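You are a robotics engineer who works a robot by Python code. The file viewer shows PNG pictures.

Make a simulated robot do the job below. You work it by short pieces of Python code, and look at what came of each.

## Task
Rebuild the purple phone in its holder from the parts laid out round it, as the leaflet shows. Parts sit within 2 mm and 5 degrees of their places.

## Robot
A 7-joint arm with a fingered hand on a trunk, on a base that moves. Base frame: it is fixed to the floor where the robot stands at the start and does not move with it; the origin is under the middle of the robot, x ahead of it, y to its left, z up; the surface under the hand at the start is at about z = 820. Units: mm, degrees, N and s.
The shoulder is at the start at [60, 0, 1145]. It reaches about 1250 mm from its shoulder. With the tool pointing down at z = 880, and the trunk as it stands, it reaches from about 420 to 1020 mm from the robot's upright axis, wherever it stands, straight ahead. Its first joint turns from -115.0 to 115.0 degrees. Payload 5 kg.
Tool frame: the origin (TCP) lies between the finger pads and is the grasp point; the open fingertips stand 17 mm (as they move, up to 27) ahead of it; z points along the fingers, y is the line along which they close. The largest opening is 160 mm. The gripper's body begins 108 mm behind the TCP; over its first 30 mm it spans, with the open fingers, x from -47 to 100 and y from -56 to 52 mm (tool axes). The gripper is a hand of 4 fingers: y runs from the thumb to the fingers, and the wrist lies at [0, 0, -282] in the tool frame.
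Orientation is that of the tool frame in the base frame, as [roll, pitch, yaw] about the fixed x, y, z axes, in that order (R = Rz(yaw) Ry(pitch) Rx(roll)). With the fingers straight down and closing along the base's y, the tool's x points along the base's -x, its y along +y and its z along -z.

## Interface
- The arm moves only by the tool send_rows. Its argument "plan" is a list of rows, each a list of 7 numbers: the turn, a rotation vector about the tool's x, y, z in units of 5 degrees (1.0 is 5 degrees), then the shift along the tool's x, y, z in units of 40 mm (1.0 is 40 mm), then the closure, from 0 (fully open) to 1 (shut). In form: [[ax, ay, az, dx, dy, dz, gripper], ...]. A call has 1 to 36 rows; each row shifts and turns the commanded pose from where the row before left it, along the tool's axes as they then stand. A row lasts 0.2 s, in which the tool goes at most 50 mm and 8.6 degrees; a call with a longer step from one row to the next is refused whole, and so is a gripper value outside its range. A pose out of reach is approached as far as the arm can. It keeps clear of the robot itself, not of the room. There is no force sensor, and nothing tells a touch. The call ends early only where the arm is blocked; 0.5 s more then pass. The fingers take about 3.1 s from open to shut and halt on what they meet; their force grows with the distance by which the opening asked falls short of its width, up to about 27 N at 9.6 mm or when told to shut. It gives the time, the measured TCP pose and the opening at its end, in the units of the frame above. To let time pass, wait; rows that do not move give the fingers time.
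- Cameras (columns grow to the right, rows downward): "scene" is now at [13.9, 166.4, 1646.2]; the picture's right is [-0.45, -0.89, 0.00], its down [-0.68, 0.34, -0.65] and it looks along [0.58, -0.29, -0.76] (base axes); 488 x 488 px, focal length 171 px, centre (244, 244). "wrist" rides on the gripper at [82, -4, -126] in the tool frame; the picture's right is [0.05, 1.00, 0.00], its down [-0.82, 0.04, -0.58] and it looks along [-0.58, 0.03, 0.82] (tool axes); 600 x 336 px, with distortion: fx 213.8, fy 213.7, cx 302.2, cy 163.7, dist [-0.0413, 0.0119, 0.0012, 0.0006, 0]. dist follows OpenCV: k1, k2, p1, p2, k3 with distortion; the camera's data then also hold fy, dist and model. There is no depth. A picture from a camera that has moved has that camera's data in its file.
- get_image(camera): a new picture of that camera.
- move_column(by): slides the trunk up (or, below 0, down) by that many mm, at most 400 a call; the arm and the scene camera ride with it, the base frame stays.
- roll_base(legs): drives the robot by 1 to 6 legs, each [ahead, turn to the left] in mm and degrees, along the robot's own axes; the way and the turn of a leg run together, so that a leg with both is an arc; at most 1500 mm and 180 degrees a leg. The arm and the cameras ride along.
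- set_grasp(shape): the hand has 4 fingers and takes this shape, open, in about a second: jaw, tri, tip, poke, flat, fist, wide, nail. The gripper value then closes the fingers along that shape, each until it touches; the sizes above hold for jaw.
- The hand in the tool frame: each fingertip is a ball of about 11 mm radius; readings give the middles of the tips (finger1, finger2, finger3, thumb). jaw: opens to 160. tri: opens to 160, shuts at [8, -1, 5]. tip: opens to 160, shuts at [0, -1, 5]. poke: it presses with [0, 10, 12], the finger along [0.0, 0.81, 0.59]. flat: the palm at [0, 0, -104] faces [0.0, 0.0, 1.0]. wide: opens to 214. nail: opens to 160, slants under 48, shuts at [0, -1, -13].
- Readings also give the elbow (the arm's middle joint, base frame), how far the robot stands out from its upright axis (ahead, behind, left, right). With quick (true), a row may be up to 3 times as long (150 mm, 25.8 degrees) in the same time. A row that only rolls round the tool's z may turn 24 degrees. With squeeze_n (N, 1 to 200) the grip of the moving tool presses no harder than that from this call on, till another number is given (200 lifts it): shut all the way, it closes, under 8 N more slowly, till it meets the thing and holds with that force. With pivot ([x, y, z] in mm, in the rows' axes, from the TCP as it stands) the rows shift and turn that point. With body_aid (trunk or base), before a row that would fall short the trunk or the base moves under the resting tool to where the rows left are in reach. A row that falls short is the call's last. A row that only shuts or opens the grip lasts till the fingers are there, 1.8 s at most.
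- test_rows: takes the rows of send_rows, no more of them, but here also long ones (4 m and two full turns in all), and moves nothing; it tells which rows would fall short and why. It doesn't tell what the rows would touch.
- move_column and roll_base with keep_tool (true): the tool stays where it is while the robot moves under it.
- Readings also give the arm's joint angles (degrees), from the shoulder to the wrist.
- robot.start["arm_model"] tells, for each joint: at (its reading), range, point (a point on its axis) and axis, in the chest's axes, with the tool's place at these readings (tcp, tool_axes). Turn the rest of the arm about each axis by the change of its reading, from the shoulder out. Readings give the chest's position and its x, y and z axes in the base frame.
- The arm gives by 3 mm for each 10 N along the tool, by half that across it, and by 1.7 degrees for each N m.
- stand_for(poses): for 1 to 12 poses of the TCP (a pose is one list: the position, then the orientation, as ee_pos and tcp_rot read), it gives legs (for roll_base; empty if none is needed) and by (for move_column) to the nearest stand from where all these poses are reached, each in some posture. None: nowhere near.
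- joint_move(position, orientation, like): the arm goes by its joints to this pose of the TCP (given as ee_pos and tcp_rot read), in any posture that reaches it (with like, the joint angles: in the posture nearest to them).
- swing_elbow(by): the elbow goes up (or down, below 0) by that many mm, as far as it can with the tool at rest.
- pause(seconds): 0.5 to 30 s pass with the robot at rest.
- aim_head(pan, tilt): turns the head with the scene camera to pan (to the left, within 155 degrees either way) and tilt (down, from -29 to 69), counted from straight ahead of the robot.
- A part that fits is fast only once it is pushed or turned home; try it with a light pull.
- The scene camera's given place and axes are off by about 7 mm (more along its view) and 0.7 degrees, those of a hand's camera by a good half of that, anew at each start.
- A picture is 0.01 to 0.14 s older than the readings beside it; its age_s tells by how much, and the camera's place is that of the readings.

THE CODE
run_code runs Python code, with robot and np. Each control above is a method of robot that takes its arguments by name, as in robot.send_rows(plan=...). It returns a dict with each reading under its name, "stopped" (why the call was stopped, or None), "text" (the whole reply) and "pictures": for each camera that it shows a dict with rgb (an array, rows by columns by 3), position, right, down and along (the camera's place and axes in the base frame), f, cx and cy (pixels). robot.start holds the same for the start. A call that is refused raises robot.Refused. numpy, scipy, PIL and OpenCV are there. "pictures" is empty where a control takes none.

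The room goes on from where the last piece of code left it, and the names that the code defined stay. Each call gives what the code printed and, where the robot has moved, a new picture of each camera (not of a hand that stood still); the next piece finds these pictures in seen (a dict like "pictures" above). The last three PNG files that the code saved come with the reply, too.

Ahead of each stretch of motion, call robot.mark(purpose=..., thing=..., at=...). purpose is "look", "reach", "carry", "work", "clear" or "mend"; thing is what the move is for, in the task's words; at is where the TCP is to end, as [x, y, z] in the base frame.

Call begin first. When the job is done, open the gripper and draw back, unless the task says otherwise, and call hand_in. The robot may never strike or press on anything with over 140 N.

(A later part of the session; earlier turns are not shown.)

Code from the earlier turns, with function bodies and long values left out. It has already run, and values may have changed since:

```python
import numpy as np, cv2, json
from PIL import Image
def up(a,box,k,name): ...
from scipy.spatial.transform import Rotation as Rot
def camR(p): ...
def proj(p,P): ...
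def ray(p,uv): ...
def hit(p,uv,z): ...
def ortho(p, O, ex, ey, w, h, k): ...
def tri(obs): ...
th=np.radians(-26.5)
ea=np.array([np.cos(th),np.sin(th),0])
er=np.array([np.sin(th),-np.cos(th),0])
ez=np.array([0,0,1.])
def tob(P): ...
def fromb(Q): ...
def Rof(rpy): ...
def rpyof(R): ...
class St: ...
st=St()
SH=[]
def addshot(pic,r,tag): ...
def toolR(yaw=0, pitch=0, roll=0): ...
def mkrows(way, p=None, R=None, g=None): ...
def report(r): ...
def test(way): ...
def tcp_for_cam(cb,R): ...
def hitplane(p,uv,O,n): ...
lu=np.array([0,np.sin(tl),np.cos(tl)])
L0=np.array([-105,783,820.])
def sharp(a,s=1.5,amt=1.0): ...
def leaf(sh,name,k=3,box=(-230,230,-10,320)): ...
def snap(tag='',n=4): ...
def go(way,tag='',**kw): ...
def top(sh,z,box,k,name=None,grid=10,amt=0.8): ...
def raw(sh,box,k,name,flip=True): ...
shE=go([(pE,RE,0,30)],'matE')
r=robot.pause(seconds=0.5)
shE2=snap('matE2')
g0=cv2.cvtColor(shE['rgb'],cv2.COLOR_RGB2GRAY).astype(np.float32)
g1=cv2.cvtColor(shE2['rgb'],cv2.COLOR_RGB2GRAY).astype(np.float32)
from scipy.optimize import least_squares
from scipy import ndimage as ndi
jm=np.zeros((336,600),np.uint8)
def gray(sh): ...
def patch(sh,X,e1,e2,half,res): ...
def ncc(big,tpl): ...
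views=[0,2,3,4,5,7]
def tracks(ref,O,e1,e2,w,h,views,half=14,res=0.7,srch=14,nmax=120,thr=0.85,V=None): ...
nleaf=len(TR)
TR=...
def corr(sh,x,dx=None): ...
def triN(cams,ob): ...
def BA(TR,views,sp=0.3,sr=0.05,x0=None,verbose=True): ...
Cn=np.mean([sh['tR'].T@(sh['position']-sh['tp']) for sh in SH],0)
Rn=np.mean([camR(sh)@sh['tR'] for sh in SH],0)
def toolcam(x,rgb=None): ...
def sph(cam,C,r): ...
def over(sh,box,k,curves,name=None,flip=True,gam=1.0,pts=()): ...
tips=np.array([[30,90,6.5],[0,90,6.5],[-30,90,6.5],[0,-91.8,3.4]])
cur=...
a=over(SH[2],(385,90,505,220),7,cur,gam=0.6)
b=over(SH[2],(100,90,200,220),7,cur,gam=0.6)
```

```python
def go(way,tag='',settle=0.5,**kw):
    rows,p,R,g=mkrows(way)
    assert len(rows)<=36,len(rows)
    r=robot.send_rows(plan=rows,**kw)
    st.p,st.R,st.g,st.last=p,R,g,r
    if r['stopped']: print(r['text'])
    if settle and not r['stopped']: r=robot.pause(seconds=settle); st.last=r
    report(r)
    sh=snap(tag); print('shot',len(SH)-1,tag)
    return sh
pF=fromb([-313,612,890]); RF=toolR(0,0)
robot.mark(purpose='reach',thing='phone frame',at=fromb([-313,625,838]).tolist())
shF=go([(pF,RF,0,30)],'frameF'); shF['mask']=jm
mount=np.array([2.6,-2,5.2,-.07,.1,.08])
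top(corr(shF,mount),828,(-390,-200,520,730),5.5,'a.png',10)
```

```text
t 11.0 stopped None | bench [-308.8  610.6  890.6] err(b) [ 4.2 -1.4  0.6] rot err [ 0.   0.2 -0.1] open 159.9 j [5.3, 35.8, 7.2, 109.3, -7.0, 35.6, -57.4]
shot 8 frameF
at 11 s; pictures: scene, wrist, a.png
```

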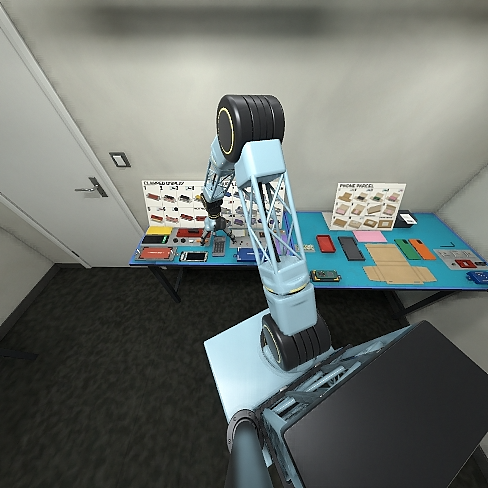

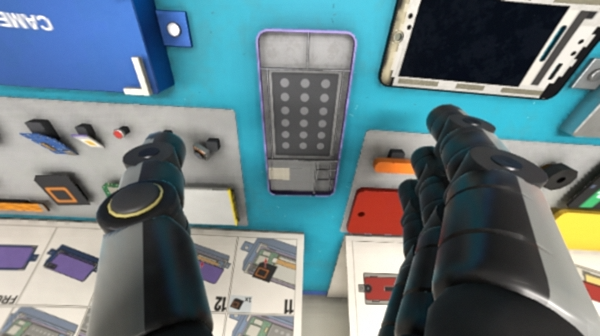

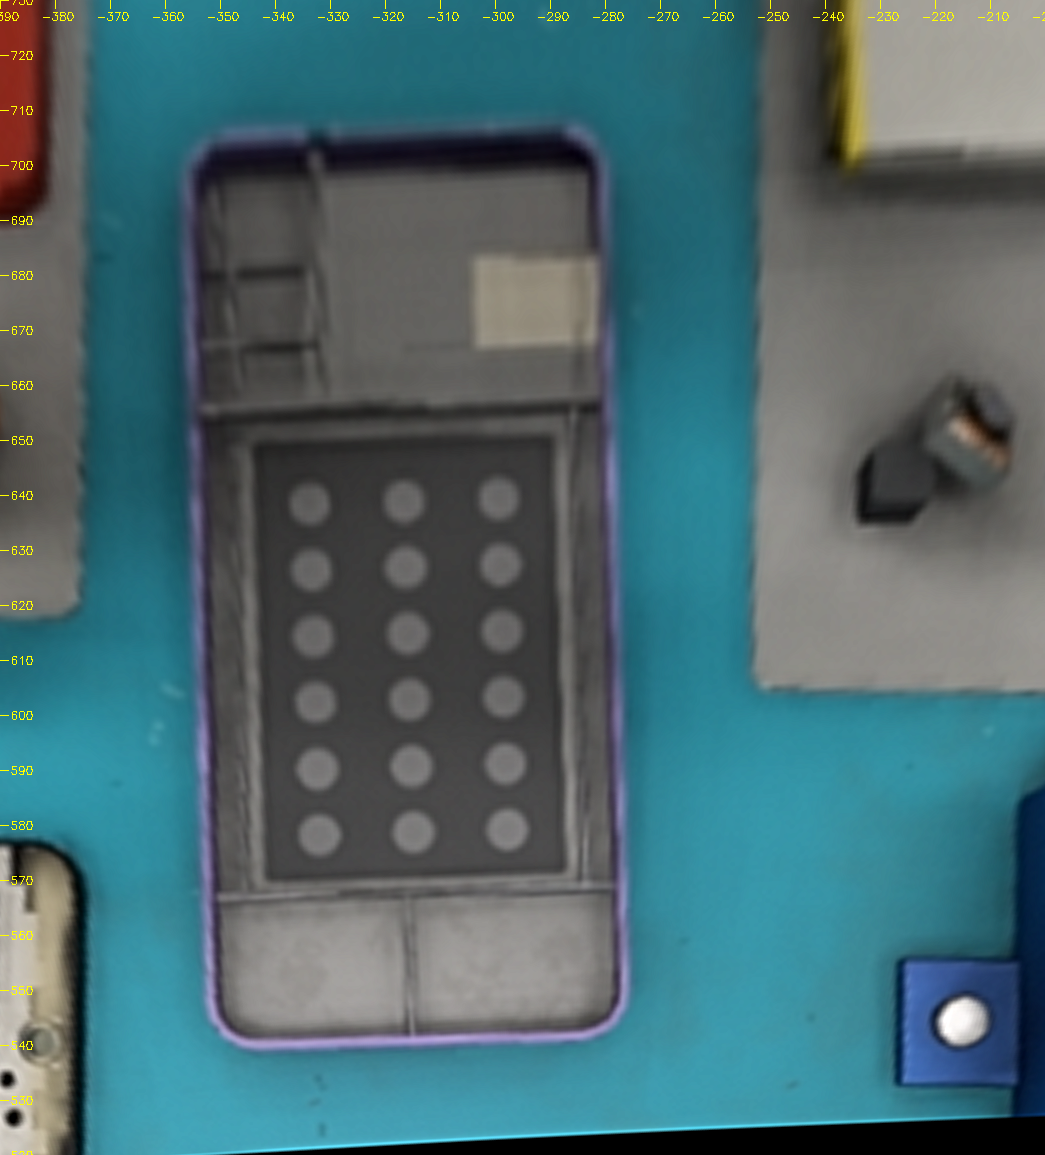

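```python
views=[0,2,3,4,5,7,8]
CM={}
for j,k in enumerate(views): CM[k]=corr(SH[k],mount)
x,X,e,idx=BA(TR,views[:-1],0.7,0.15,verbose=False)
for j,k in enumerate(views[:-1]): CM[k]=corr(SH[k],x[:6],x[6+6*j:12+6*j])
# leaflet plane
Xl=X[:nleaf]; ok=np.array([len(t[1])>=3 for t in TR[:nleaf]])
def fitplane(P):
    w=np.ones(len(P),bool)
    for i in range(5):
        c=P[w].mean(0); n=np.linalg.svd(P[w]-c)[2][2]; d=(P-c)@n; w=np.abs(d)<max(2.5*np.median(np.abs(d)),0.2)
    return c,n*np.sign(n[2]),np.median(np.abs(d))
lc,lnn,dd=fitplane(Xl[ok]); print(tob(lc),tob(lnn),dd)
le1=np.cross(ez,lnn); le1/=np.linalg.norm(le1); le1*=np.sign(le1@er); le2=np.cross(le1,lnn); le2*=-np.sign(le2[2])
def rematch(X,e1,e2,ref,uvref,vs,half,res=0.7,srch=6,thr=0.85):
    n=np.cross(e1,e2); X=hitplane(CM[ref],uvref,X,n)[0]
    t=patch(CM[ref],X,e1,e2,half,res)
    if t is None: return None
    ob={ref:np.array(uvref)}
    for k in vs:
        if k==ref: continue
        b=patch(CM[k],X,e1,e2,half+srch,res)
        if b is None: continue
        m=ncc(b,t)
        if m and m[1]>thr: ob[k]=proj(CM[k],X+m[0][0]*res*e1+m[0][1]*res*e2)
    return ob
def build(views,refs_leaf,refs_flat):
    T=[]
    O=lc-le1*230-le2*170
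    for ref in refs_leaf:
        for X,ob in tracks(ref,O,le1,le2,460,340,views,srch=8,nmax=70,V=CM): T.append([X,ob,'leaf',ref])
    for ref,z,box in refs_flat:
        r0,r1,a0,a1=box
        for X,ob in tracks(ref,fromb([r0,a1,z]),er,-ea,r1-r0,a1-a0,views,half=8,srch=10,nmax=100,thr=0.85,V=CM):
            X=triN(CM,ob)
            if not 810<X[2]<860: continue
            ob=rematch(X,er,-ea,ref,ob[ref],views,8,thr=0.92)
            if ob and len(ob)>=2: T.append([triN(CM,ob),ob,'flat',ref])
    return T
TR=build(views,(2,3,4),[(5,828,(-330,170,560,775)),(7,828,(-330,60,590,775)),(7,845,(-230,10,490,600)),(8,825,(-520,-60,500,775)),(8,845,(-230,-60,490,600))])
print(len(TR))
x,X,e,idx=BA(TR,views,0.7,0.12)
for j,k in enumerate(views): CM[k]=corr(SH[k],x[:6],x[6+6*j:12+6*j])
mount=x[:6]
im=top(CM[0],825,(-480,170,480,790),2.4,None,20)
for t,P in zip(TR,X):
    if t[2]=='flat' and (len(t[1])>=3 or 0 not in t[1]):
        q=tob(P); c=(int((q[0]+480)*2.4),int((790-q[1])*2.4)); cv2.circle(im,c,2,(255,0,0),-1); cv2.putText(im,'%.1f'%(q[2]-800),c,0,0.38,(255,0,0) if len(t[1])>2 else (255,0,255),1)
Image.fromarray(im).save('a.png')
```

```text
[-88.52064308 873.23803667 999.78042849] [-0.01463971 -0.86971307  0.49334051] 0.11907478512809143
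239
mount [ 2.16 -1.7   6.09 -0.06  0.08  0.04] +- [2.2  1.13 1.27 0.16 0.11 0.11] cost 171.71937665088296
0 start [ 0.57  0.05 -0.    0.01 -0.05 -0.15] 172 0.1
2 leafA2 [-0.92 -1.25  1.34  0.08 -0.01  0.17] 81 0.03
3 leafB [ 1.18  0.2  -0.95 -0.03  0.01 -0.04] 105 0.04
4 leafC [ 0.16  0.99  0.16 -0.08 -0.04 -0.09] 84 0.03
5 matD [-0.4  -0.02 -0.11 -0.06 -0.02  0.16] 80 0.08
7 matE2 [-0.32 -0.12  0.03  0.07  0.02 -0.04] 80 0.1
8 frameF [-0.2   0.1  -0.28  0.01  0.1  -0.01] 91 0.06
at 11 s; pictures: a.png
```

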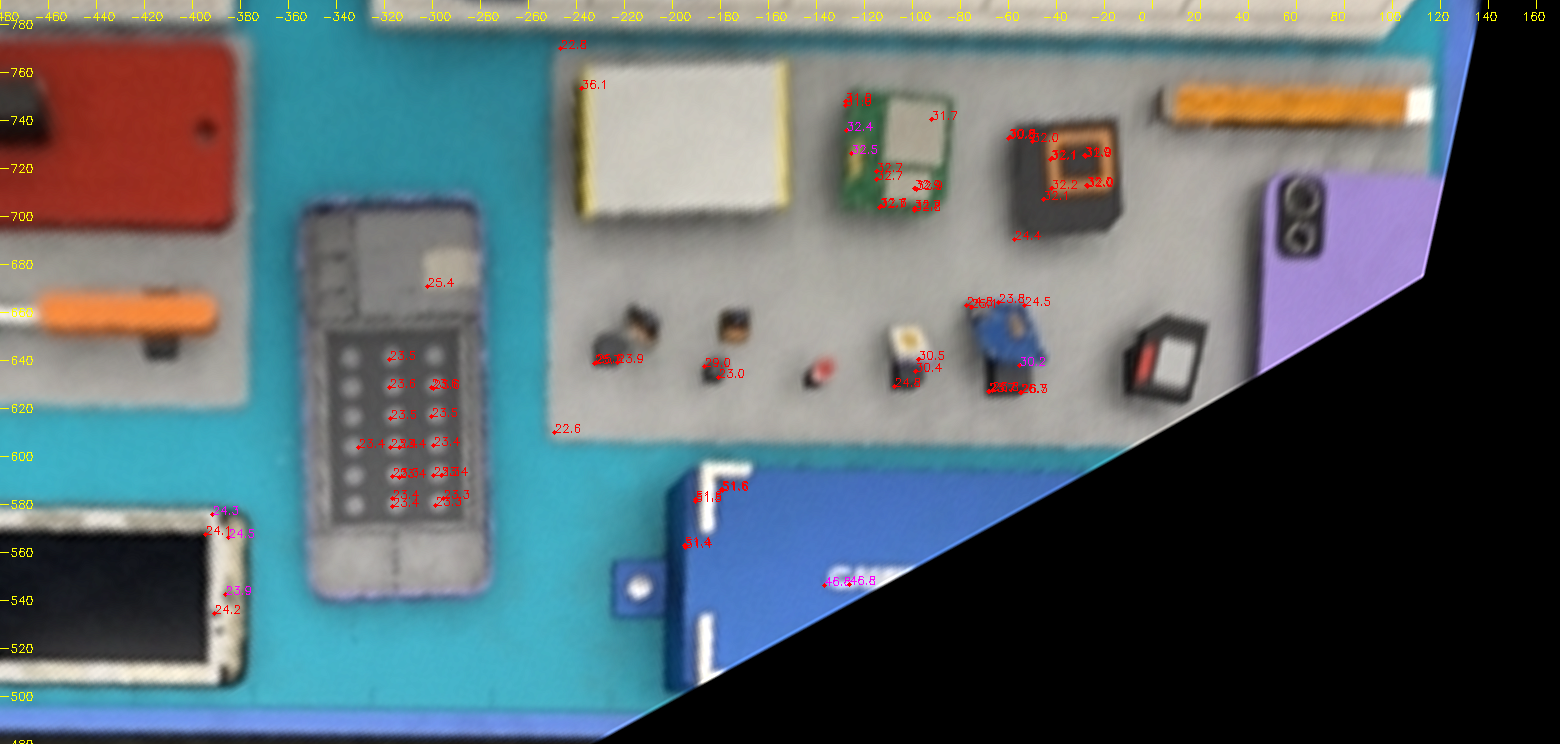

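```python
def R2(deg): c,s_=np.cos(np.radians(deg)),np.sin(np.radians(deg)); return np.array([[c,-s_],[s_,c]])
def rrect(L,W,rad=0,n=8):
    if rad==0: return np.array([[L/2,W/2],[-L/2,W/2],[-L/2,-W/2],[L/2,-W/2]])
    out=[]
    for k,(sx,sy) in enumerate([(1,1),(-1,1),(-1,-1),(1,-1)]):
        t=np.radians(np.linspace(90*k,90*k+90,n)); out.append(np.c_[sx*(L/2-rad)+rad*np.cos(t),sy*(W/2-rad)+rad*np.sin(t)])
    return np.vstack(out)
def place(poly,r,a,ang,z):
    q=np.asarray(poly,float)@R2(ang).T+[r,a]; return fromb(np.c_[q,np.full(len(q),z)])
def dens(P,step=2.0):
    out=[]
    for p,q in zip(P,np.roll(P,-1,0)):
        n=max(1,int(np.linalg.norm(q-p)/step)); out+=[p+(q-p)*i/n for i in range(n)]
    return np.array(out)
def samp(img,uv):
    uv=np.nan_to_num(uv,nan=-5); return ndi.map_coordinates(img,[uv[...,1],uv[...,0]],order=3,mode='nearest',prefilter=True)
def chan(sh,w):
    return (sh['rgb'].astype(np.float32)@np.array(w,np.float32))
def edgepts(sh,P0,P1,nrm,w=(.33,.33,.33),sign=1,rng=2.5,n=12,mode='edge'):
    # find image edge/ridge along 3D segment; returns pixel positions
    img=chan(sh,w); t=np.arange(-rng,rng+.01,0.1)
    Pm=P0+(P1-P0)*((np.arange(n)+.5)/n)[:,None]; sub=(P1-P0)/n*np.linspace(-.4,.4,5)[:,None]
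    Q=Pm[:,None,None,:]+sub[None,:,None,:]+t[None,None,:,None]*nrm
    uv=proj(sh,Q); v=samp(img,uv).mean(1); out=[]
    for i in range(n):
        u=uv[i].reshape(-1,2)
        if not np.isfinite(u).all() or u[:,0].min()<1 or u[:,0].max()>598 or u[:,1].min()<1 or u[:,1].max()>334: continue
        if sh.get('mask') is not None and sh['mask'][u[:,1].astype(int),u[:,0].astype(int)].any(): continue
        g=ndi.gaussian_filter1d(v[i],2,order=1 if mode=='edge' else 0)*sign
        j=g.argmax()
        if j<2 or j>len(t)-3: continue
        d=(g[j-1]-g[j+1])/(2*(g[j-1]-2*g[j]+g[j+1])+1e-12)
        out.append(proj(sh,Pm[i]+(t[j]+0.1*d)*nrm))
    return np.array(out).reshape(-1,2)
def fitrect(cams,x0,w,sign,mode='edge',inset=8,rng=2.5,fix=(),sides=(0,1,2,3),n=12,it=2,verbose=True):
    # x=(r,a,ang,z,L,W)
    x=np.array(x0,float); free=[i for i in range(6) if i not in fix]
    def seg(x,s_):
        L,W=x[4],x[5]
        a,b,nn=[([L/2,-W/2+inset],[L/2,W/2-inset],[1,0]),([-L/2+inset,W/2],[L/2-inset,W/2],[0,1]),([-L/2,-W/2+inset],[-L/2,W/2-inset],[-1,0]),([-L/2+inset,-W/2],[L/2-inset,-W/2],[0,-1])][s_]
        P=place([a,b],x[0],x[1],x[2],x[3]); return P[0],P[1],fromb(np.r_[R2(x[2])@nn,0])
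    for _ in range(it):
        obs=[]
        for ci,c in enumerate(cams):
            for s_ in (sides[ci] if isinstance(sides[0],(list,tuple)) else sides):
                u=edgepts(c,*seg(x,s_),w=w,sign=sign,rng=rng,mode=mode,n=n)
                if len(u): obs.append((c,s_,u,ci))
        def f(y,parts=False):
            xx=x.copy(); xx[free]=y; o=[]
            for c,s_,u,ci in obs:
                P0,P1,nn=seg(xx,s_); m=np.cross(P0-c['position'],P1-c['position']); m/=np.linalg.norm(m); m*=np.sign(m@nn)
                o.append(ray(c,u)@m*214)
            return o if parts else np.concatenate(o)
        o=least_squares(f,x[free],loss='cauchy',f_scale=0.3); y=o.x; pr=f(y,True); x[free]=y
    if verbose: print(x.round(2),[(ci,s_,len(u),round(float(np.median(p)),2)) for (c,s_,u,ci),p in zip(obs,pr)])
    return x
fr=fitrect([CM[8],CM[5],CM[0],CM[7]],[-314,623,91.4,830,165,75],(0.5,-1,0.5),1,mode='ridge',inset=10,rng=3)
ims=[]
for k in (8,5,0):
    P=dens(place(rrect(fr[4],fr[5],7),*fr[:4])); uv=proj(CM[k],P)
    im=top(CM[k],fr[3],(-365,-262,530,720),5,None,10)
    q=tob(P); cv2.polylines(im,[(np.c_[(q[:,0]+365)*5-.5,(720-q[:,1])*5-.5]*16).astype(np.int32)],True,(0,255,0),1,cv2.LINE_AA,4); ims.append(im)
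Image.fromarray(np.hstack(ims)).save('a.png')
top(CM[7],851.5,(-215,-5,490,600),7,'b.png',10)
```

```text
[-315.67  622.11   91.69  829.23  161.18   73.52] [(0, 0, 2, -0.09), (0, 1, 12, 0.05), (0, 2, 12, 0.02), (0, 3, 12, 0.07), (1, 0, 3, 0.09), (1, 1, 4, -0.13), (1, 3, 9, -0.02), (2, 1, 11, -0.9), (2, 2, 12, -0.25), (2, 3, 12, -0.78), (3, 1, 1, -0.12), (3, 2, 12, 0.08)]
at 11 s; pictures: a.png, b.png
```

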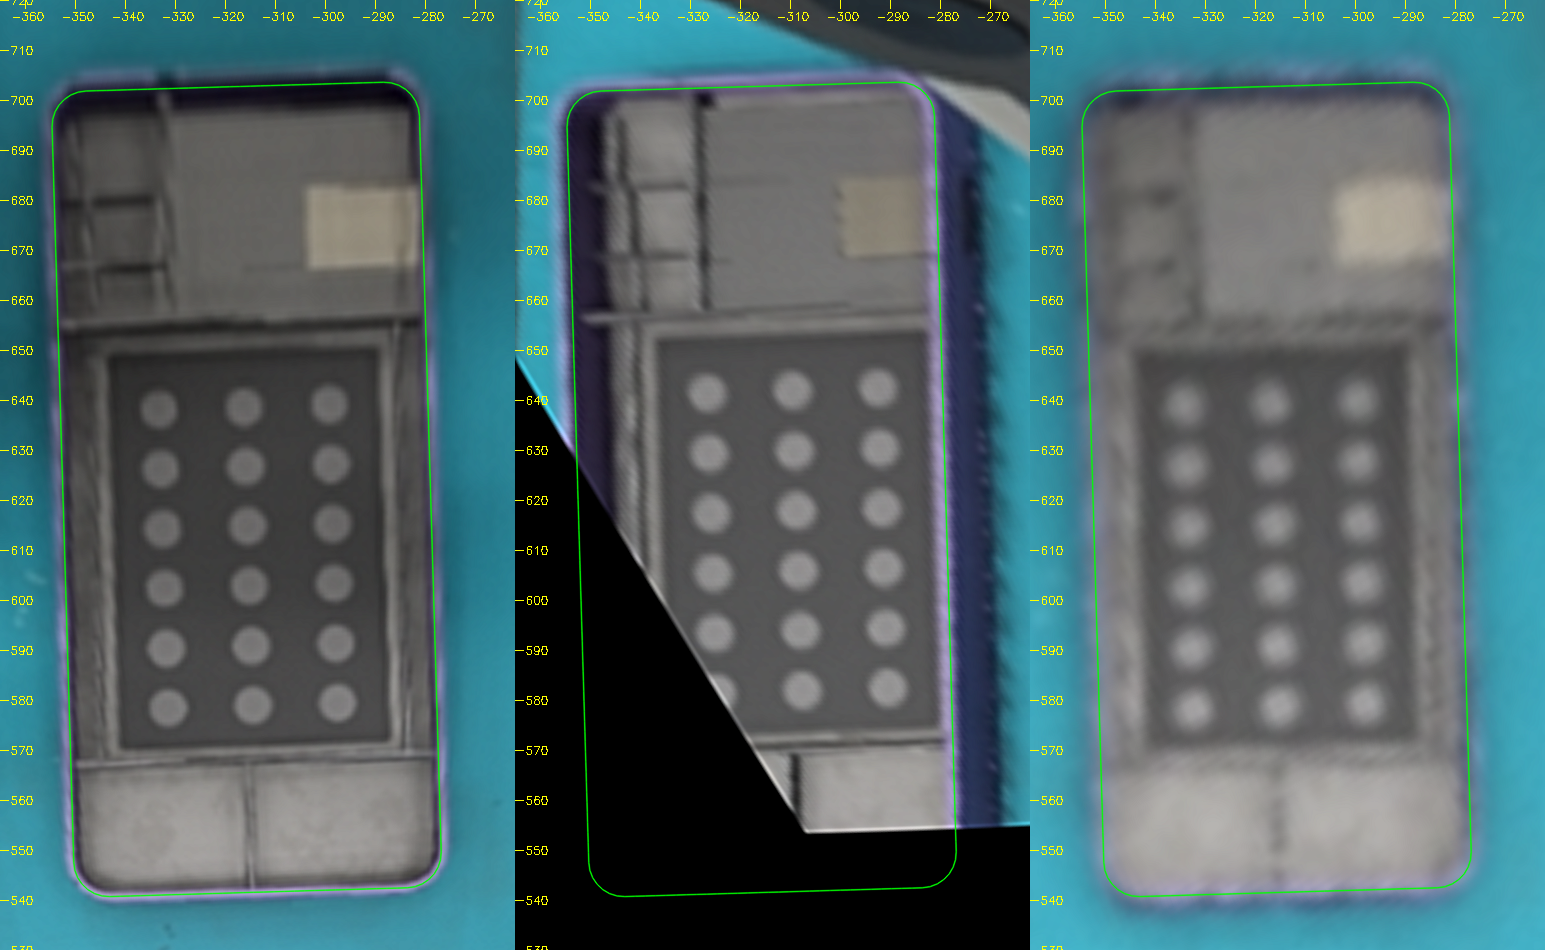

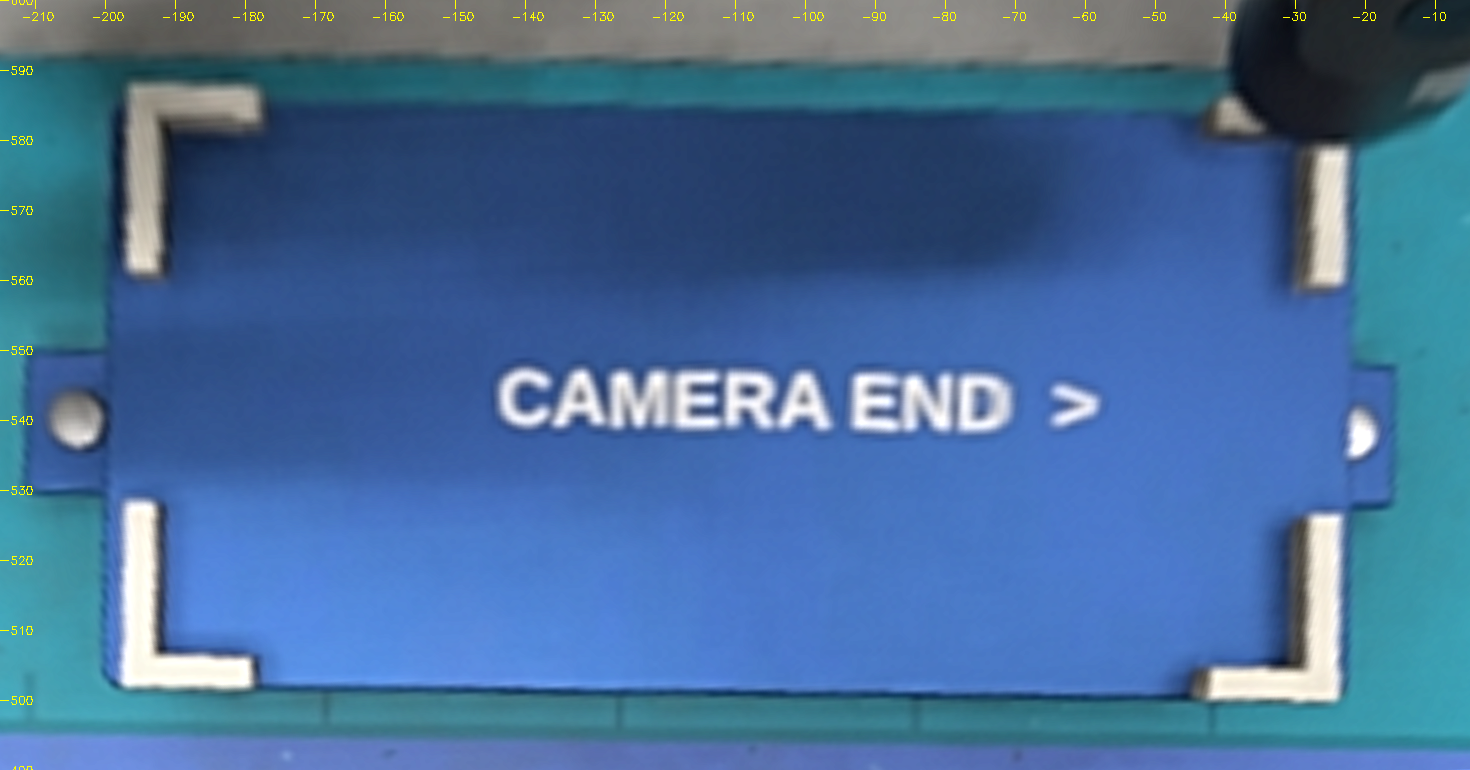

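```python
fr=fitrect([CM[8],CM[5],CM[7]],[-315.7,622.8,91.69,829.5,163,73.6],(0.8,-0.6,0.3),1,mode='ridge',inset=10,rng=2.5)
def fitsegs(cams,segs,x0,w=(.33,.33,.33),rng=2.0,free=(0,1,2,3),it=2,n=5,verbose=True,nextra=0):
    # segs(x) -> list of (p0(2),p1(2),normal(2),sign,dz)
    x=np.array(x0,float); free=list(free)
    def S(x):
        o=[]
        for a,b,nn,sg,dz in segs(x):
            P=place([a,b],x[0],x[1],x[2],x[3]+dz); o.append((P[0],P[1],fromb(np.r_[R2(x[2])@np.array(nn,float),0]),sg))
        return o
    for _ in range(it):
        obs=[]
        for ci,c in enumerate(cams):
            for si,(P0,P1,nn,sg) in enumerate(S(x)):
                u=edgepts(c,P0,P1,nn,w=w,sign=sg,rng=rng,n=n)
                if len(u): obs.append((c,si,ray(c,u),ci))
        def f(y,parts=False):
            xx=x.copy(); xx[free]=y; o=[]; SS=S(xx)
            for c,si,v,ci in obs:
                P0,P1,nn,sg=SS[si]; m=np.cross(P0-c['position'],P1-c['position']); m/=np.linalg.norm(m); m*=np.sign(m@nn); o.append(v@m*214)
            return o if parts else np.concatenate(o)
        y=least_squares(f,x[free],loss='cauchy',f_scale=0.25).x; pr=f(y,True); x[free]=y
    if verbose: print(x.round(2),'med',np.median(np.abs(np.concatenate(pr))).round(2),[(ci,si,round(float(np.median(p)),1)) for (c,si,u,ci),p in zip(obs,pr)] if verbose>1 else '')
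    return x
def hseg(x):
    L,W,t=x[4]/2,x[5]/2,x[6]; o=[]
    for sx in(1,-1):
        for sy in(1,-1):
            o+=[([sx*(L+t),sy*(W-18)],[sx*(L+t),sy*(W+2)],[sx,0],-1,0),([sx*L,sy*(W-18)],[sx*L,sy*(W-2)],[-sx,0],-1,0),
                ([sx*(L-11),sy*(W+t)],[sx*(L+2),sy*(W+t)],[0,sy],-1,0),([sx*(L-11),sy*W],[sx*(L-2),sy*W],[0,-sy],-1,0)]
    return o
hx=fitsegs([CM[7],CM[5],CM[8]],hseg,[-110.1,544.1,-0.7,851.5,164.3,76.3,5],w=(1,0,0),free=range(7),verbose=2)
```

```text
[-315.7   622.72   91.71  830.25  162.59   74.11] [(0, 0, 12, 0.06), (0, 1, 12, 0.02), (0, 2, 12, -0.04), (0, 3, 10, 0.0), (1, 0, 4, -0.3), (1, 1, 4, 0.06), (1, 3, 9, 0.03), (2, 1, 1, -0.2), (2, 2, 12, 0.07)]
[-1.1007e+02  5.4391e+02 -6.9000e-01  8.5134e+02  1.6482e+02  7.6880e+01
  4.6200e+00] med 0.08 [(0, 0, 0.1), (0, 1, -0.1), (0, 4, -0.1), (0, 5, 0.1), (0, 6, -0.2), (0, 7, -0.1), (0, 8, 0.2), (0, 9, 0.0), (0, 10, -0.1), (0, 11, -0.3), (0, 12, -0.0), (0, 13, -0.0), (0, 14, -0.1), (0, 15, -0.1), (1, 0, 0.2), (1, 2, 0.0), (1, 3, -0.0), (1, 8, -0.0), (1, 9, 0.0), (1, 10, 0.6), (1, 11, 0.1), (2, 8, 0.0), (2, 9, 0.0), (2, 10, -0.0), (2, 11, 0.2)]
at 11 s; pictures: none, as the robot has not moved
```

```python
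np.set_printoptions(suppress=True,linewidth=160)
MAP=[]
for t,P,i in zip(TR,X,range(len(TR))):
    er_=[np.linalg.norm(e[k][list(idx[k]).index(i)]) for k in t[1]]
    if max(er_)>0.5 or (len(t[1])<3 and t[2]=='leaf'): continue
    if t[2]=='leaf': MAP.append(dict(X=P,e1=le1,e2=le2,ref=t[3],half=12,kind='leaf'))
    else: MAP.append(dict(X=P,e1=er,e2=-ea,ref=t[3],half=8,kind='flat'))
for m in MAP: m['t']=patch(CM[m['ref']],m['X'],m['e1'],m['e2'],m['half'],0.7); m['b']=tob(m['X'])
MAP=[m for m in MAP if m['t'] is not None]; print(len(MAP))
def dropmap(r0,r1,a0,a1):
    global MAP
    n=len(MAP); MAP=[m for m in MAP if not(m['kind']!='leaf' and r0<m['b'][0]<r1 and a0<m['b'][1]<a1)]; print('dropped',n-len(MAP))
def localize(k,extra=None,verbose=True,sp=0.7,sr=0.12):
    sh=SH[k]; gray(sh); dx=np.zeros(6)
    for srch in (8,4):
        c=corr(sh,mount,dx); Xs=[];U=[];kinds=[]
        for m in MAP:
            b=patch(c,m['X'],m['e1'],m['e2'],m['half']+srch,0.7)
            if b is None: continue
            q=ncc(b,m['t'])
            if q and q[1]>0.88: Xs.append(m['X']);U.append(proj(c,m['X']+0.7*(q[0][0]*m['e1']+q[0][1]*m['e2'])));kinds.append(m['kind'])
        Xs=np.array(Xs).reshape(-1,3);U=np.array(U).reshape(-1,2)
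        eo=[]
        for P0,P1,nn,sg,w in (extra or []):
            u=edgepts(c,P0,P1,nn,w=w,sign=sg,rng=2.5 if srch==8 else 1.5,n=max(2,int(np.linalg.norm(P1-P0)/6)))
            if len(u): eo.append((P0,P1,u))
        def f(d,parts=False):
            c=corr(sh,mount,d); o=[(proj(c,Xs)-U).ravel()] if len(Xs) else [np.zeros(0)]
            for P0,P1,u in eo:
                m=np.cross(P0-c['position'],P1-c['position']); m/=np.linalg.norm(m); o.append(ray(c,u)@m*214)
            if parts: return o
            ee=np.concatenate(o)/0.25; ee=np.sign(ee)*np.sqrt(2*np.log1p(ee**2/2))
            return np.r_[ee,d[:3]/sp,d[3:]/sr]
        o=least_squares(f,dx); dx=o.x
    pr=f(dx,True); CM[k]=corr(sh,mount,dx); sh['dx']=dx; sh['cov']=np.linalg.inv(o.jac.T@o.jac)
    if verbose: print('loc',k,dx.round(2),'+-',np.sqrt(np.diag(sh['cov'])).round(2),'n',len(Xs),'leaf',kinds.count('leaf'),'med',np.median(np.abs(pr[0])).round(2) if len(Xs) else None,'edges',sum(len(p) for p in pr[1:]),np.median(np.abs(np.concatenate(pr[1:]))).round(2) if len(pr)>1 else None)
    return CM[k]
def updnom():
    global Cn,Rn
    Cn=np.mean([sh['tR'].T@(sh['position']-sh['tp']) for sh in SH],0); Rn=np.mean([camR(sh)@sh['tR'] for sh in SH],0)
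def toolcam(x=None,rgb=None):
    d={k:SH[0][k] for k in('f','fy','cx','cy','dist')}; d['position']=Cn.copy(); d['right'],d['down'],d['along']=Rn; d['rgb']=rgb
    return corr(d,mount if x is None else np.asarray(x,float))
def tcp_of(cam):
    tc=toolcam(); R=camR(cam).T@camR(tc); return cam['position']-R@tc['position'],R
def ypr(R):
    M=Rot.from_euler('z',-np.degrees(th),degrees=True).as_matrix()@R@np.diag([-1,1,-1.])
    y,p,r=Rot.from_matrix(M).as_euler('ZYX',degrees=True); return np.array([y,-p,r])
def where(k):
    p,R=tcp_of(CM[k]); print('TCP(vision)',tob(p).round(2),ypr(R).round(2),'| cmd',tob(SH[k]['cp']).round(2),ypr(SH[k]['cR']).round(2),'| diff',tob(p-SH[k]['cp']).round(2),'| read-vis',tob(SH[k]['tp']-p).round(2)); return p,R
updnom()
for k in views: where(k)
```

```text
186
TCP(vision) [-381.86  512.94 1155.63] [26.48  0.02 -0.  ] | cmd [-382.01  512.49 1154.9 ] [26.4  0.1 -0. ] | diff [0.15 0.45 0.73] | read-vis [-0.15 -0.45 -0.73]
TCP(vision) [-108.72  870.16 1101.62] [-0.1  24.69  0.34] | cmd [-109.    869.37 1099.11] [ 0. 25. -0.] | diff [0.28 0.79 2.51] | read-vis [-0.75 -0.65  1.28]
TCP(vision) [-109.02  832.36 1028.35] [ 0.1  25.    0.26] | cmd [-109.    831.97 1028.33] [ 0. 25. -0.] | diff [-0.02  0.39  0.02] | read-vis [-0.5   0.03 -0.25]
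TCP(vision) [-107.17  794.3   963.44] [ 0.08 25.02  0.24] | cmd [-109.    794.47  963.37] [ 0. 25. -0.] | diff [ 1.83 -0.17  0.07] | read-vis [-1.23 -0.24  1.06]
TCP(vision) [-29.03 689.58 926.22] [  0.17 -14.62   0.35] | cmd [-30. 690. 925.] [  0. -15.   0.] | diff [ 0.97 -0.42  1.22] | read-vis [ 0.03  0.6  -0.82]
TCP(vision) [-136.69  574.99  893.2 ] [ 0.07 -5.04  0.23] | cmd [-140.  575.  895.] [-0. -5. -0.] | diff [ 3.31 -0.01 -1.8 ] | read-vis [0.49 0.28 0.5 ]
TCP(vision) [-310.14  611.13  891.72] [ 0.21 -0.31  0.11] | cmd [-313.  612.  890.] [ 0. -0.  0.] | diff [ 2.86 -0.87  1.72] | read-vis [ 1.37 -0.56 -1.12]
at 11 s; pictures: none, as the robot has not moved
```

```python
sh=go([(fromb([-319,623.3,862]),toolR(1.5,0),0.40,8)],'frameG')
print(st.last['fingertips']); k=len(SH)-1
localize(k); where(k)
```

```text
t 12.7 stopped None | bench [-317.2  622.5  862.7] err(b) [ 1.8 -0.8  0.7] rot err [0.1 0.1 0.1] open 97.8 j [4.8, 39.3, 7.0, 107.4, -8.0, 33.9, -57.7]
shot 9 frameG
[[30.6, 57.3, 6.1], [-0.4, 58.0, 5.5], [-29.8, 59.1, 5.4], [0.1, -64.9, 4.1]]
loc 9 [0.19 0.48 1.3  0.09 0.1  0.04] +- [0.12 0.12 0.06 0.04 0.02 0.02] n 37 leaf 4 med 0.11 edges 0 None
TCP(vision) [-317.45  622.83  863.01] [ 1.43 -0.06  0.06] | cmd [-319.   623.3  862. ] [ 1.5 -0.   0. ] | diff [ 1.55 -0.47  1.01] | read-vis [ 0.27 -0.35 -0.31]
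at 13 s; pictures: scene, wrist
```

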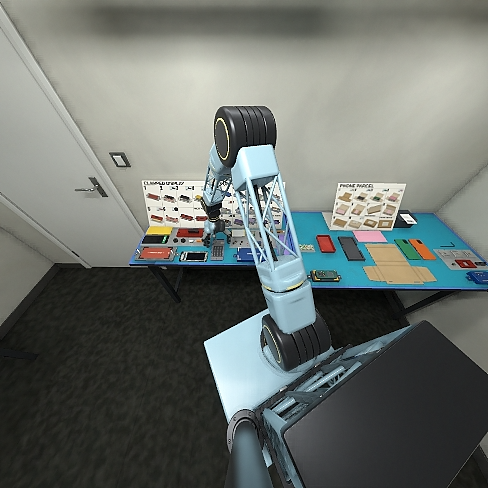

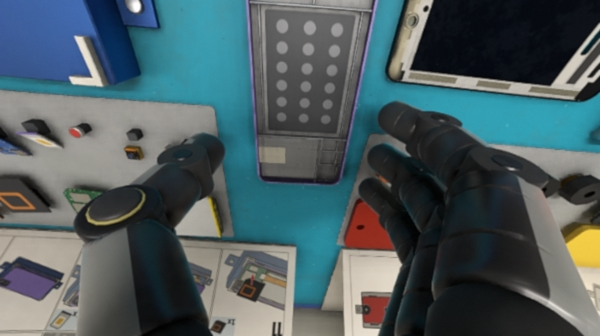

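```python
sh=go([(fromb([-320,623.2,837.8]),toolR(1.75,0,0.8),0.46,7)],'frameH')
print(st.last['fingertips']); k=len(SH)-1
localize(k); where(k)
```

```text
t 14.5 stopped None | bench [-318.   621.7  839.8] err(b) [ 2.  -1.5  2. ] rot err [-0.3   0.   -0.05] open 87.0 j [5.8, 41.4, 7.7, 107.6, -7.9, 31.1, -58.7]
shot 10 frameH
[[29.9, 54.4, 5.9], [-0.4, 54.7, 6.5], [-29.8, 53.9, 6.5], [0.6, -57.1, 4.3]]
loc 10 [ 0.8  -0.23 -0.38  0.03  0.12 -0.04] +- [0.17 0.12 0.09 0.05 0.04 0.02] n 23 leaf 3 med 0.18 edges 0 None
TCP(vision) [-318.88  622.71  839.22] [ 1.95 -0.01  1.24] | cmd [-320.   623.2  837.8] [ 1.75 -0.    0.8 ] | diff [ 1.12 -0.49  1.42] | read-vis [ 0.85 -0.99  0.58]
at 14 s; pictures: scene, wrist
```

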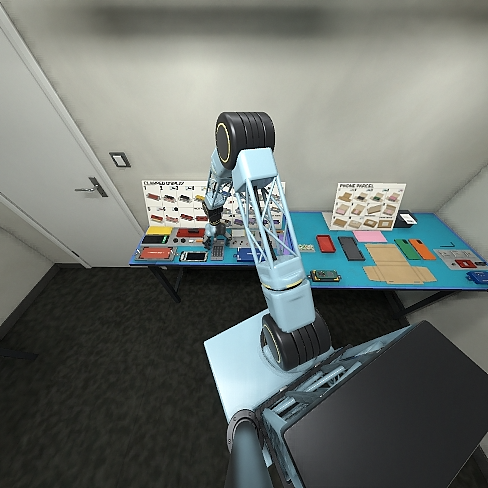

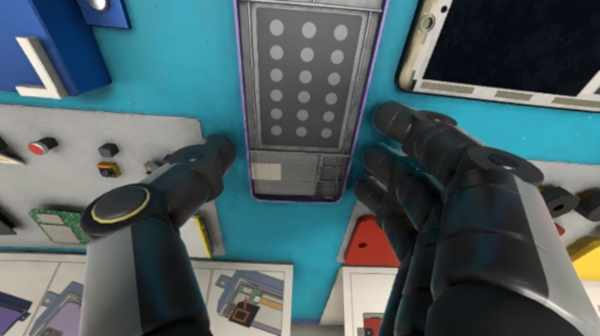

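```python
def grip(g,n=None,tag='grip',extra=1):
    rows=[[0,0,0,0,0,0,float(g)]]*extra
    kw={} if n is None else dict(squeeze_n=n)
    r=robot.send_rows(plan=rows,**kw); st.g=g; st.last=r; report(r); print('tips',r['fingertips'])
    sh=snap(tag); print('shot',len(SH)-1,tag); return sh
rows,p,R,g=mkrows([(fromb([-318.5,623.2,836.3]),None,None,5)])
r=robot.send_rows(plan=rows); st.p=p
sh=grip(1.0,12,'frame_grip',2); k=len(SH)-1
localize(k); where(k); print(st.last['text'])
```

```text
t 16.6 stopped None | bench [-316.9  623.3  838.2] err(b) [1.6 0.1 1.9] rot err [-0.1   0.01 -0.35] open 72.7 j [5.8, 41.4, 7.6, 107.7, -8.0, 31.0, -58.7]
tips [[30.8, 46.4, 6.7], [0.1, 45.8, 6.7], [-29.5, 45.0, 6.2], [0.4, -51.3, 3.5]]
shot 11 frame_grip
loc 11 [ 0.2   1.73 -0.8  -0.    0.11  0.08] +- [0.17 0.12 0.09 0.05 0.04 0.02] n 24 leaf 3 med 0.17 edges 0 None
TCP(vision) [-317.    622.85  838.61] [2.   0.02 1.09] | cmd [-318.5  623.2  836.3] [ 1.75 -0.    0.8 ] | diff [ 1.5  -0.35  2.31] | read-vis [ 0.1   0.44 -0.41]
t: 16.6
ee_pos: [699.2, 5.5, 838.2]
tcp_rot: [179.1, 0.0, 155.6]
opening: 72.7
shape: jaw
fingertips: [[30.8, 46.4, 6.7], [0.1, 45.8, 6.7], [-29.5, 45.0, 6.2], [0.4, -51.3, 3.5]]
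joint angles: [5.8, 41.4, 7.6, 107.7, -8.0, 31.0, -58.7]
elbow: [420.4, -32.2, 1491.8]
joints allow a turn about the tool's z of: [290.0, -160.0]
trunk travel left (down, up): [-500.0, 490.0]
robot x, y, heading: [2.3, -0.7, 0.1]
stands out: [772.0, 310.0, 350.0, 350.0]
chest position: [-0.4, 0.6, 1144.4]
chest axes: [[1.0, 0.0, 0.0], [0.0, 1.0, 0.0], [0.0, 0.0, 1.0]]
head pan, tilt: [-26.6, 49.7]
at 17 s; pictures: scene, wrist
```

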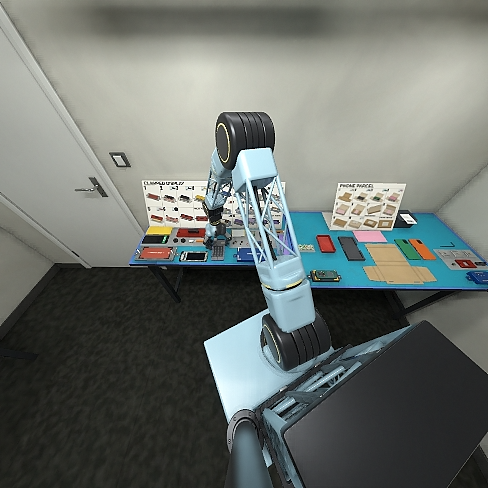

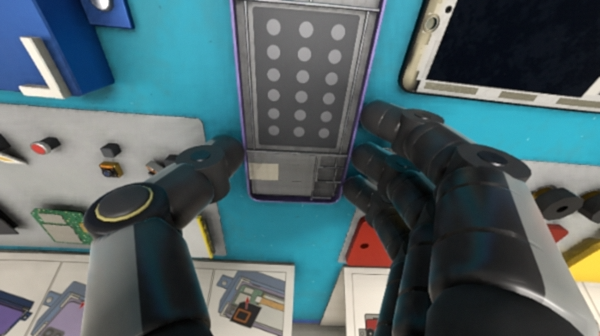

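```python
robot.mark(purpose='carry',thing='phone frame into the holder',at=fromb([-110,547,864]).tolist())
sh=go([(fromb([-318.5,623.2,846]),None,None,5),(fromb([-312,620,885]),None,None,14)],'frame_lift',settle=0)
k=len(SH)-1
a=raw(SH[11],(210,0,400,215),4,None); b=raw(sh,(210,0,400,215),4,None); Image.fromarray(np.hstack([a,b])).save('a.png'); print(st.last['fingertips'])
```

```text
t 18.1 stopped None | bench [-309.3  619.6  884.9] err(b) [ 2.7 -0.4 -0.1] rot err [-0.1   0.11 -0.35] open 46.1 j [7.0, 36.9, 8.5, 108.5, -7.5, 34.8, -59.5]
shot 12 frame_lift
[[30.3, 33.9, 6.0], [0.0, 33.0, 6.4], [-30.0, 33.4, 6.4], [-0.3, -35.5, 3.5]]
at 18 s; pictures: scene, wrist, a.png
```

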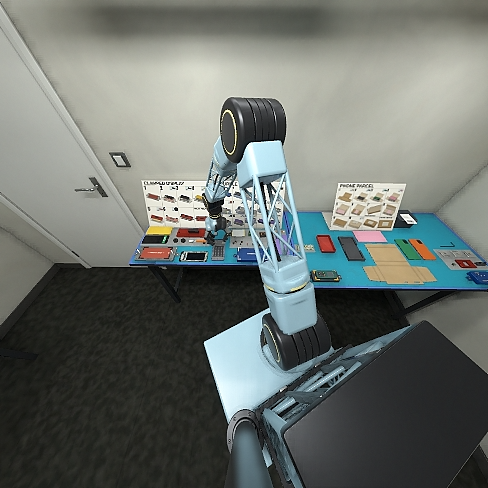

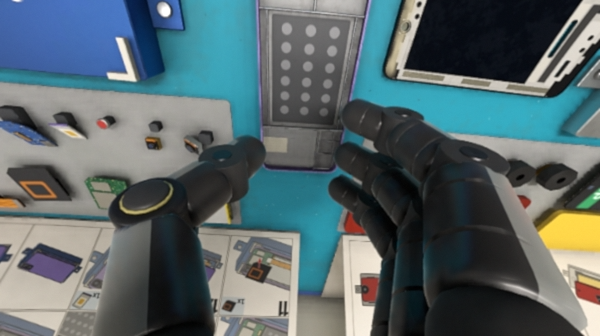

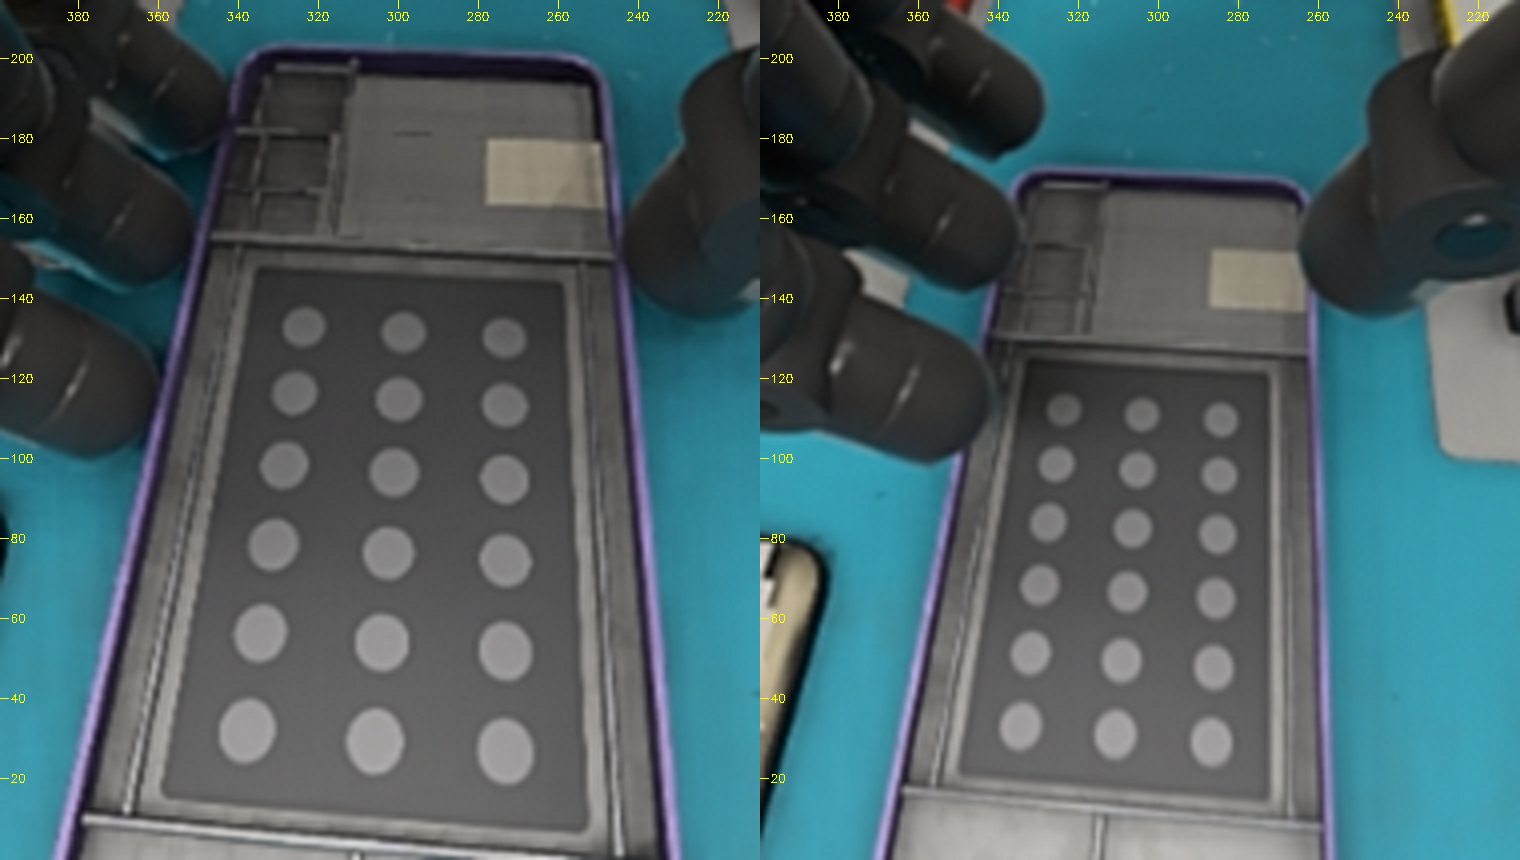

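```python
for k in (9,10,11,12):
    localize(k); where(k)
    fitrect([CM[k]],fr,(0.8,-0.6,0.3),1,mode='ridge',inset=10,rng=2.5,fix=(3,4,5))
print(st.last['text'])
cur=[(sph(toolcam(),t,11),(0,255,0)) for t in SH[11]['tips']]
a=over(SH[11],(330,85,450,215),7,cur,gam=0.55); b=over(SH[11],(170,85,260,215),7,cur,gam=0.55)
Image.fromarray(np.hstack([a,b])).save('a.png')
```

```text
loc 9 [0.19 0.48 1.3  0.09 0.1  0.04] +- [0.12 0.12 0.06 0.04 0.02 0.02] n 37 leaf 4 med 0.11 edges 0 None
TCP(vision) [-317.45  622.83  863.01] [ 1.43 -0.06  0.06] | cmd [-319.   623.3  862. ] [ 1.5 -0.   0. ] | diff [ 1.55 -0.47  1.01] | read-vis [ 0.27 -0.35 -0.31]
[-314.43  619.6    90.22  830.25  162.59   74.11] [(0, 0, 8, -0.02), (0, 1, 5, -0.57), (0, 3, 10, -0.14)]
loc 10 [ 0.8  -0.23 -0.38  0.03  0.12 -0.04] +- [0.17 0.12 0.09 0.05 0.04 0.02] n 23 leaf 3 med 0.18 edges 0 None
TCP(vision) [-318.88  622.71  839.22] [ 1.95 -0.01  1.24] | cmd [-320.   623.2  837.8] [ 1.75 -0.    0.8 ] | diff [ 1.12 -0.49  1.42] | read-vis [ 0.85 -0.99  0.58]
[-314.87  619.94   90.18  830.25  162.59   74.11] [(0, 0, 9, -0.13), (0, 1, 9, -0.69), (0, 2, 1, -0.25), (0, 3, 6, 0.01)]
loc 11 [ 0.2   1.73 -0.8  -0.    0.11  0.08] +- [0.17 0.12 0.09 0.05 0.04 0.02] n 24 leaf 3 med 0.17 edges 0 None
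TCP(vision) [-317.    622.85  838.61] [2.   0.02 1.09] | cmd [-318.5  623.2  836.3] [ 1.75 -0.    0.8 ] | diff [ 1.5  -0.35  2.31] | read-vis [ 0.1   0.44 -0.41]
[-317.66  620.29   90.85  830.25  162.59   74.11] [(0, 0, 10, -0.1), (0, 1, 12, -0.03), (0, 2, 1, -0.07), (0, 3, 10, -0.01)]
loc 12 [ 0.96  0.47 -1.15  0.03  0.07 -0.01] +- [0.11 0.13 0.06 0.04 0.02 0.01] n 49 leaf 8 med 0.11 edges 0 None
TCP(vision) [-310.37  619.72  885.5 ] [ 1.96 -0.04  1.04] | cmd [-312.  620.  885.] [ 1.75 -0.    0.8 ] | diff [ 1.63 -0.28  0.5 ] | read-vis [ 1.11 -0.11 -0.6 ]
[-316.27  619.89   90.77  830.25  162.59   74.11] [(0, 0, 6, 0.44), (0, 1, 9, -0.01), (0, 2, 12, 0.01), (0, 3, 8, 0.01)]
t: 18.1
ee_pos: [692.5, 0.3, 884.9]
tcp_rot: [179.1, -0.1, 155.6]
opening: 46.1
shape: jaw
fingertips: [[30.3, 33.9, 6.0], [0.0, 33.0, 6.4], [-30.0, 33.4, 6.4], [-0.3, -35.5, 3.5]]
joint angles: [7.0, 36.9, 8.5, 108.5, -7.5, 34.8, -59.5]
elbow: [391.3, -34.6, 1518.3]
joints allow a turn about the tool's z of: [290.0, -160.0]
trunk travel left (down, up): [-500.0, 490.0]
robot x, y, heading: [2.3, -0.7, 0.1]
stands out: [765.0, 310.0, 350.0, 350.0]
chest position: [-0.0, 0.7, 1144.4]
chest axes: [[1.0, 0.0, -0.0004], [0.0, 1.0, -0.0002], [0.0004, 0.0002, 1.0]]
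head pan, tilt: [-26.6, 49.7]
at 18 s; pictures: a.png
```

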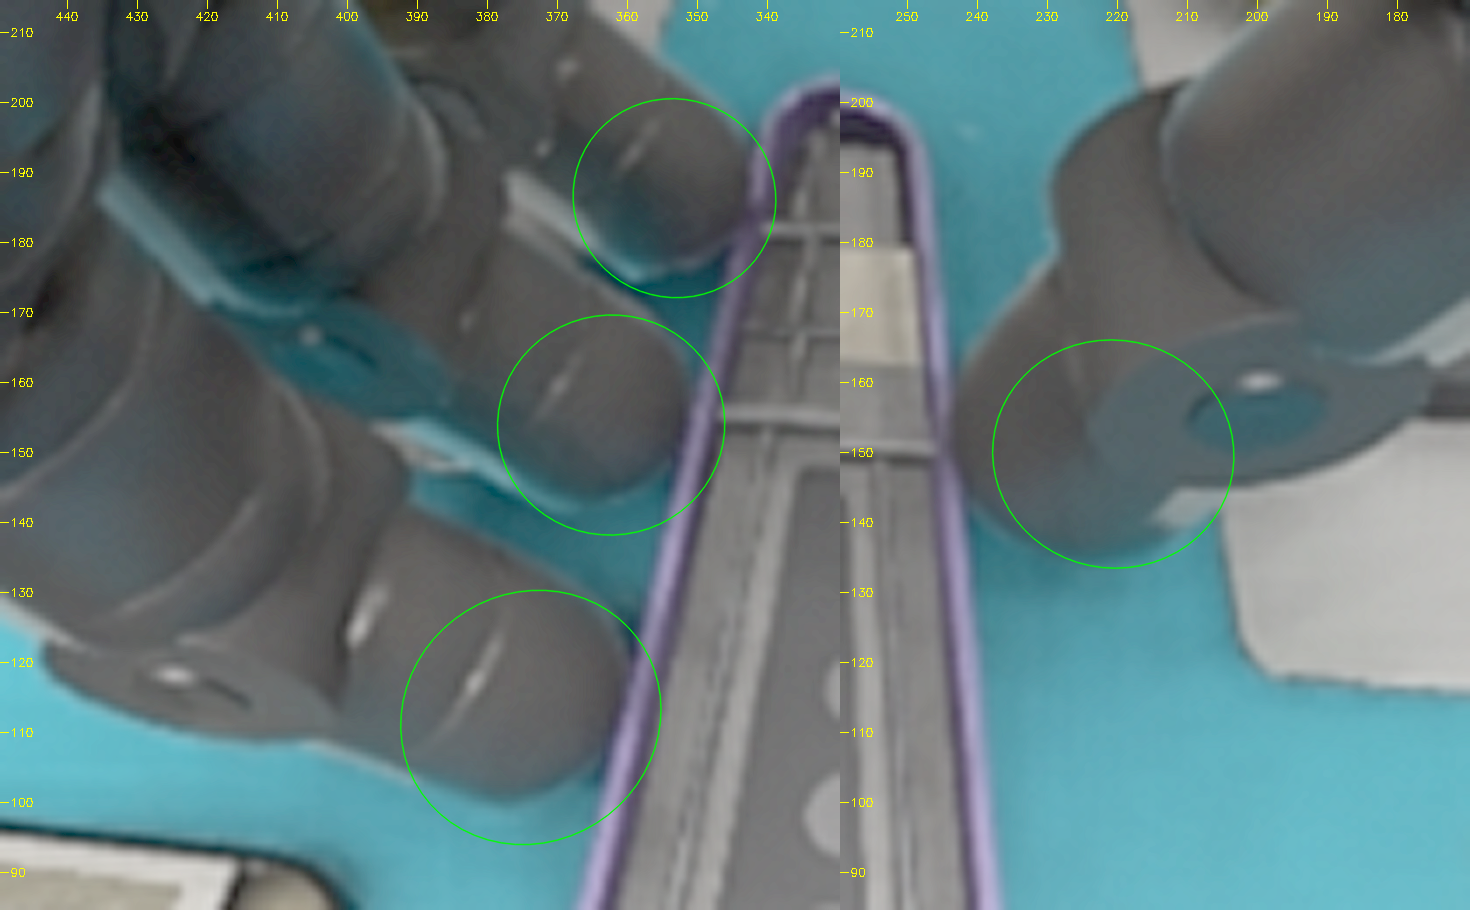

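```python
def topo(cam,z,box,k,polys=(),grid=10,gam=1.0):
    im=top(cam,z,box,k,None,grid)
    if gam!=1: im=(255*(im/255.)**gam).astype(np.uint8)
    for P,col in polys:
        P=dens(np.asarray(P)); q=tob(hit(cam,proj(cam,P),z))
        cv2.polylines(im,[(np.c_[(q[:,0]-box[0])*k-.5,(box[3]-q[:,1])*k-.5]*16).astype(np.int32)],True,col,1,cv2.LINE_AA,4)
    return im
def save(ims,name='a.png',vert=False):
    if vert:
        W=max(i.shape[1] for i in ims); ims=[np.pad(i,((0,4),(0,W-i.shape[1]),(0,0))) for i in ims]; Image.fromarray(np.vstack(ims)).save(name)
    else:
        H=max(i.shape[0] for i in ims); ims=[np.pad(i,((0,H-i.shape[0]),(0,4),(0,0))) for i in ims]; Image.fromarray(np.hstack(ims)).save(name)
print(fr)
P=place(rrect(fr[4],fr[5],7),*fr[:4])
save([topo(CM[k],fr[3],(-360,-270,530,715),4.2,[(P,(0,255,0))]) for k in (8,9,11,12)])
```

```text
[-315.69873093  622.71921963   91.70871641  830.24686823  162.5905954    74.1113683 ]
at 18 s; pictures: a.png
```

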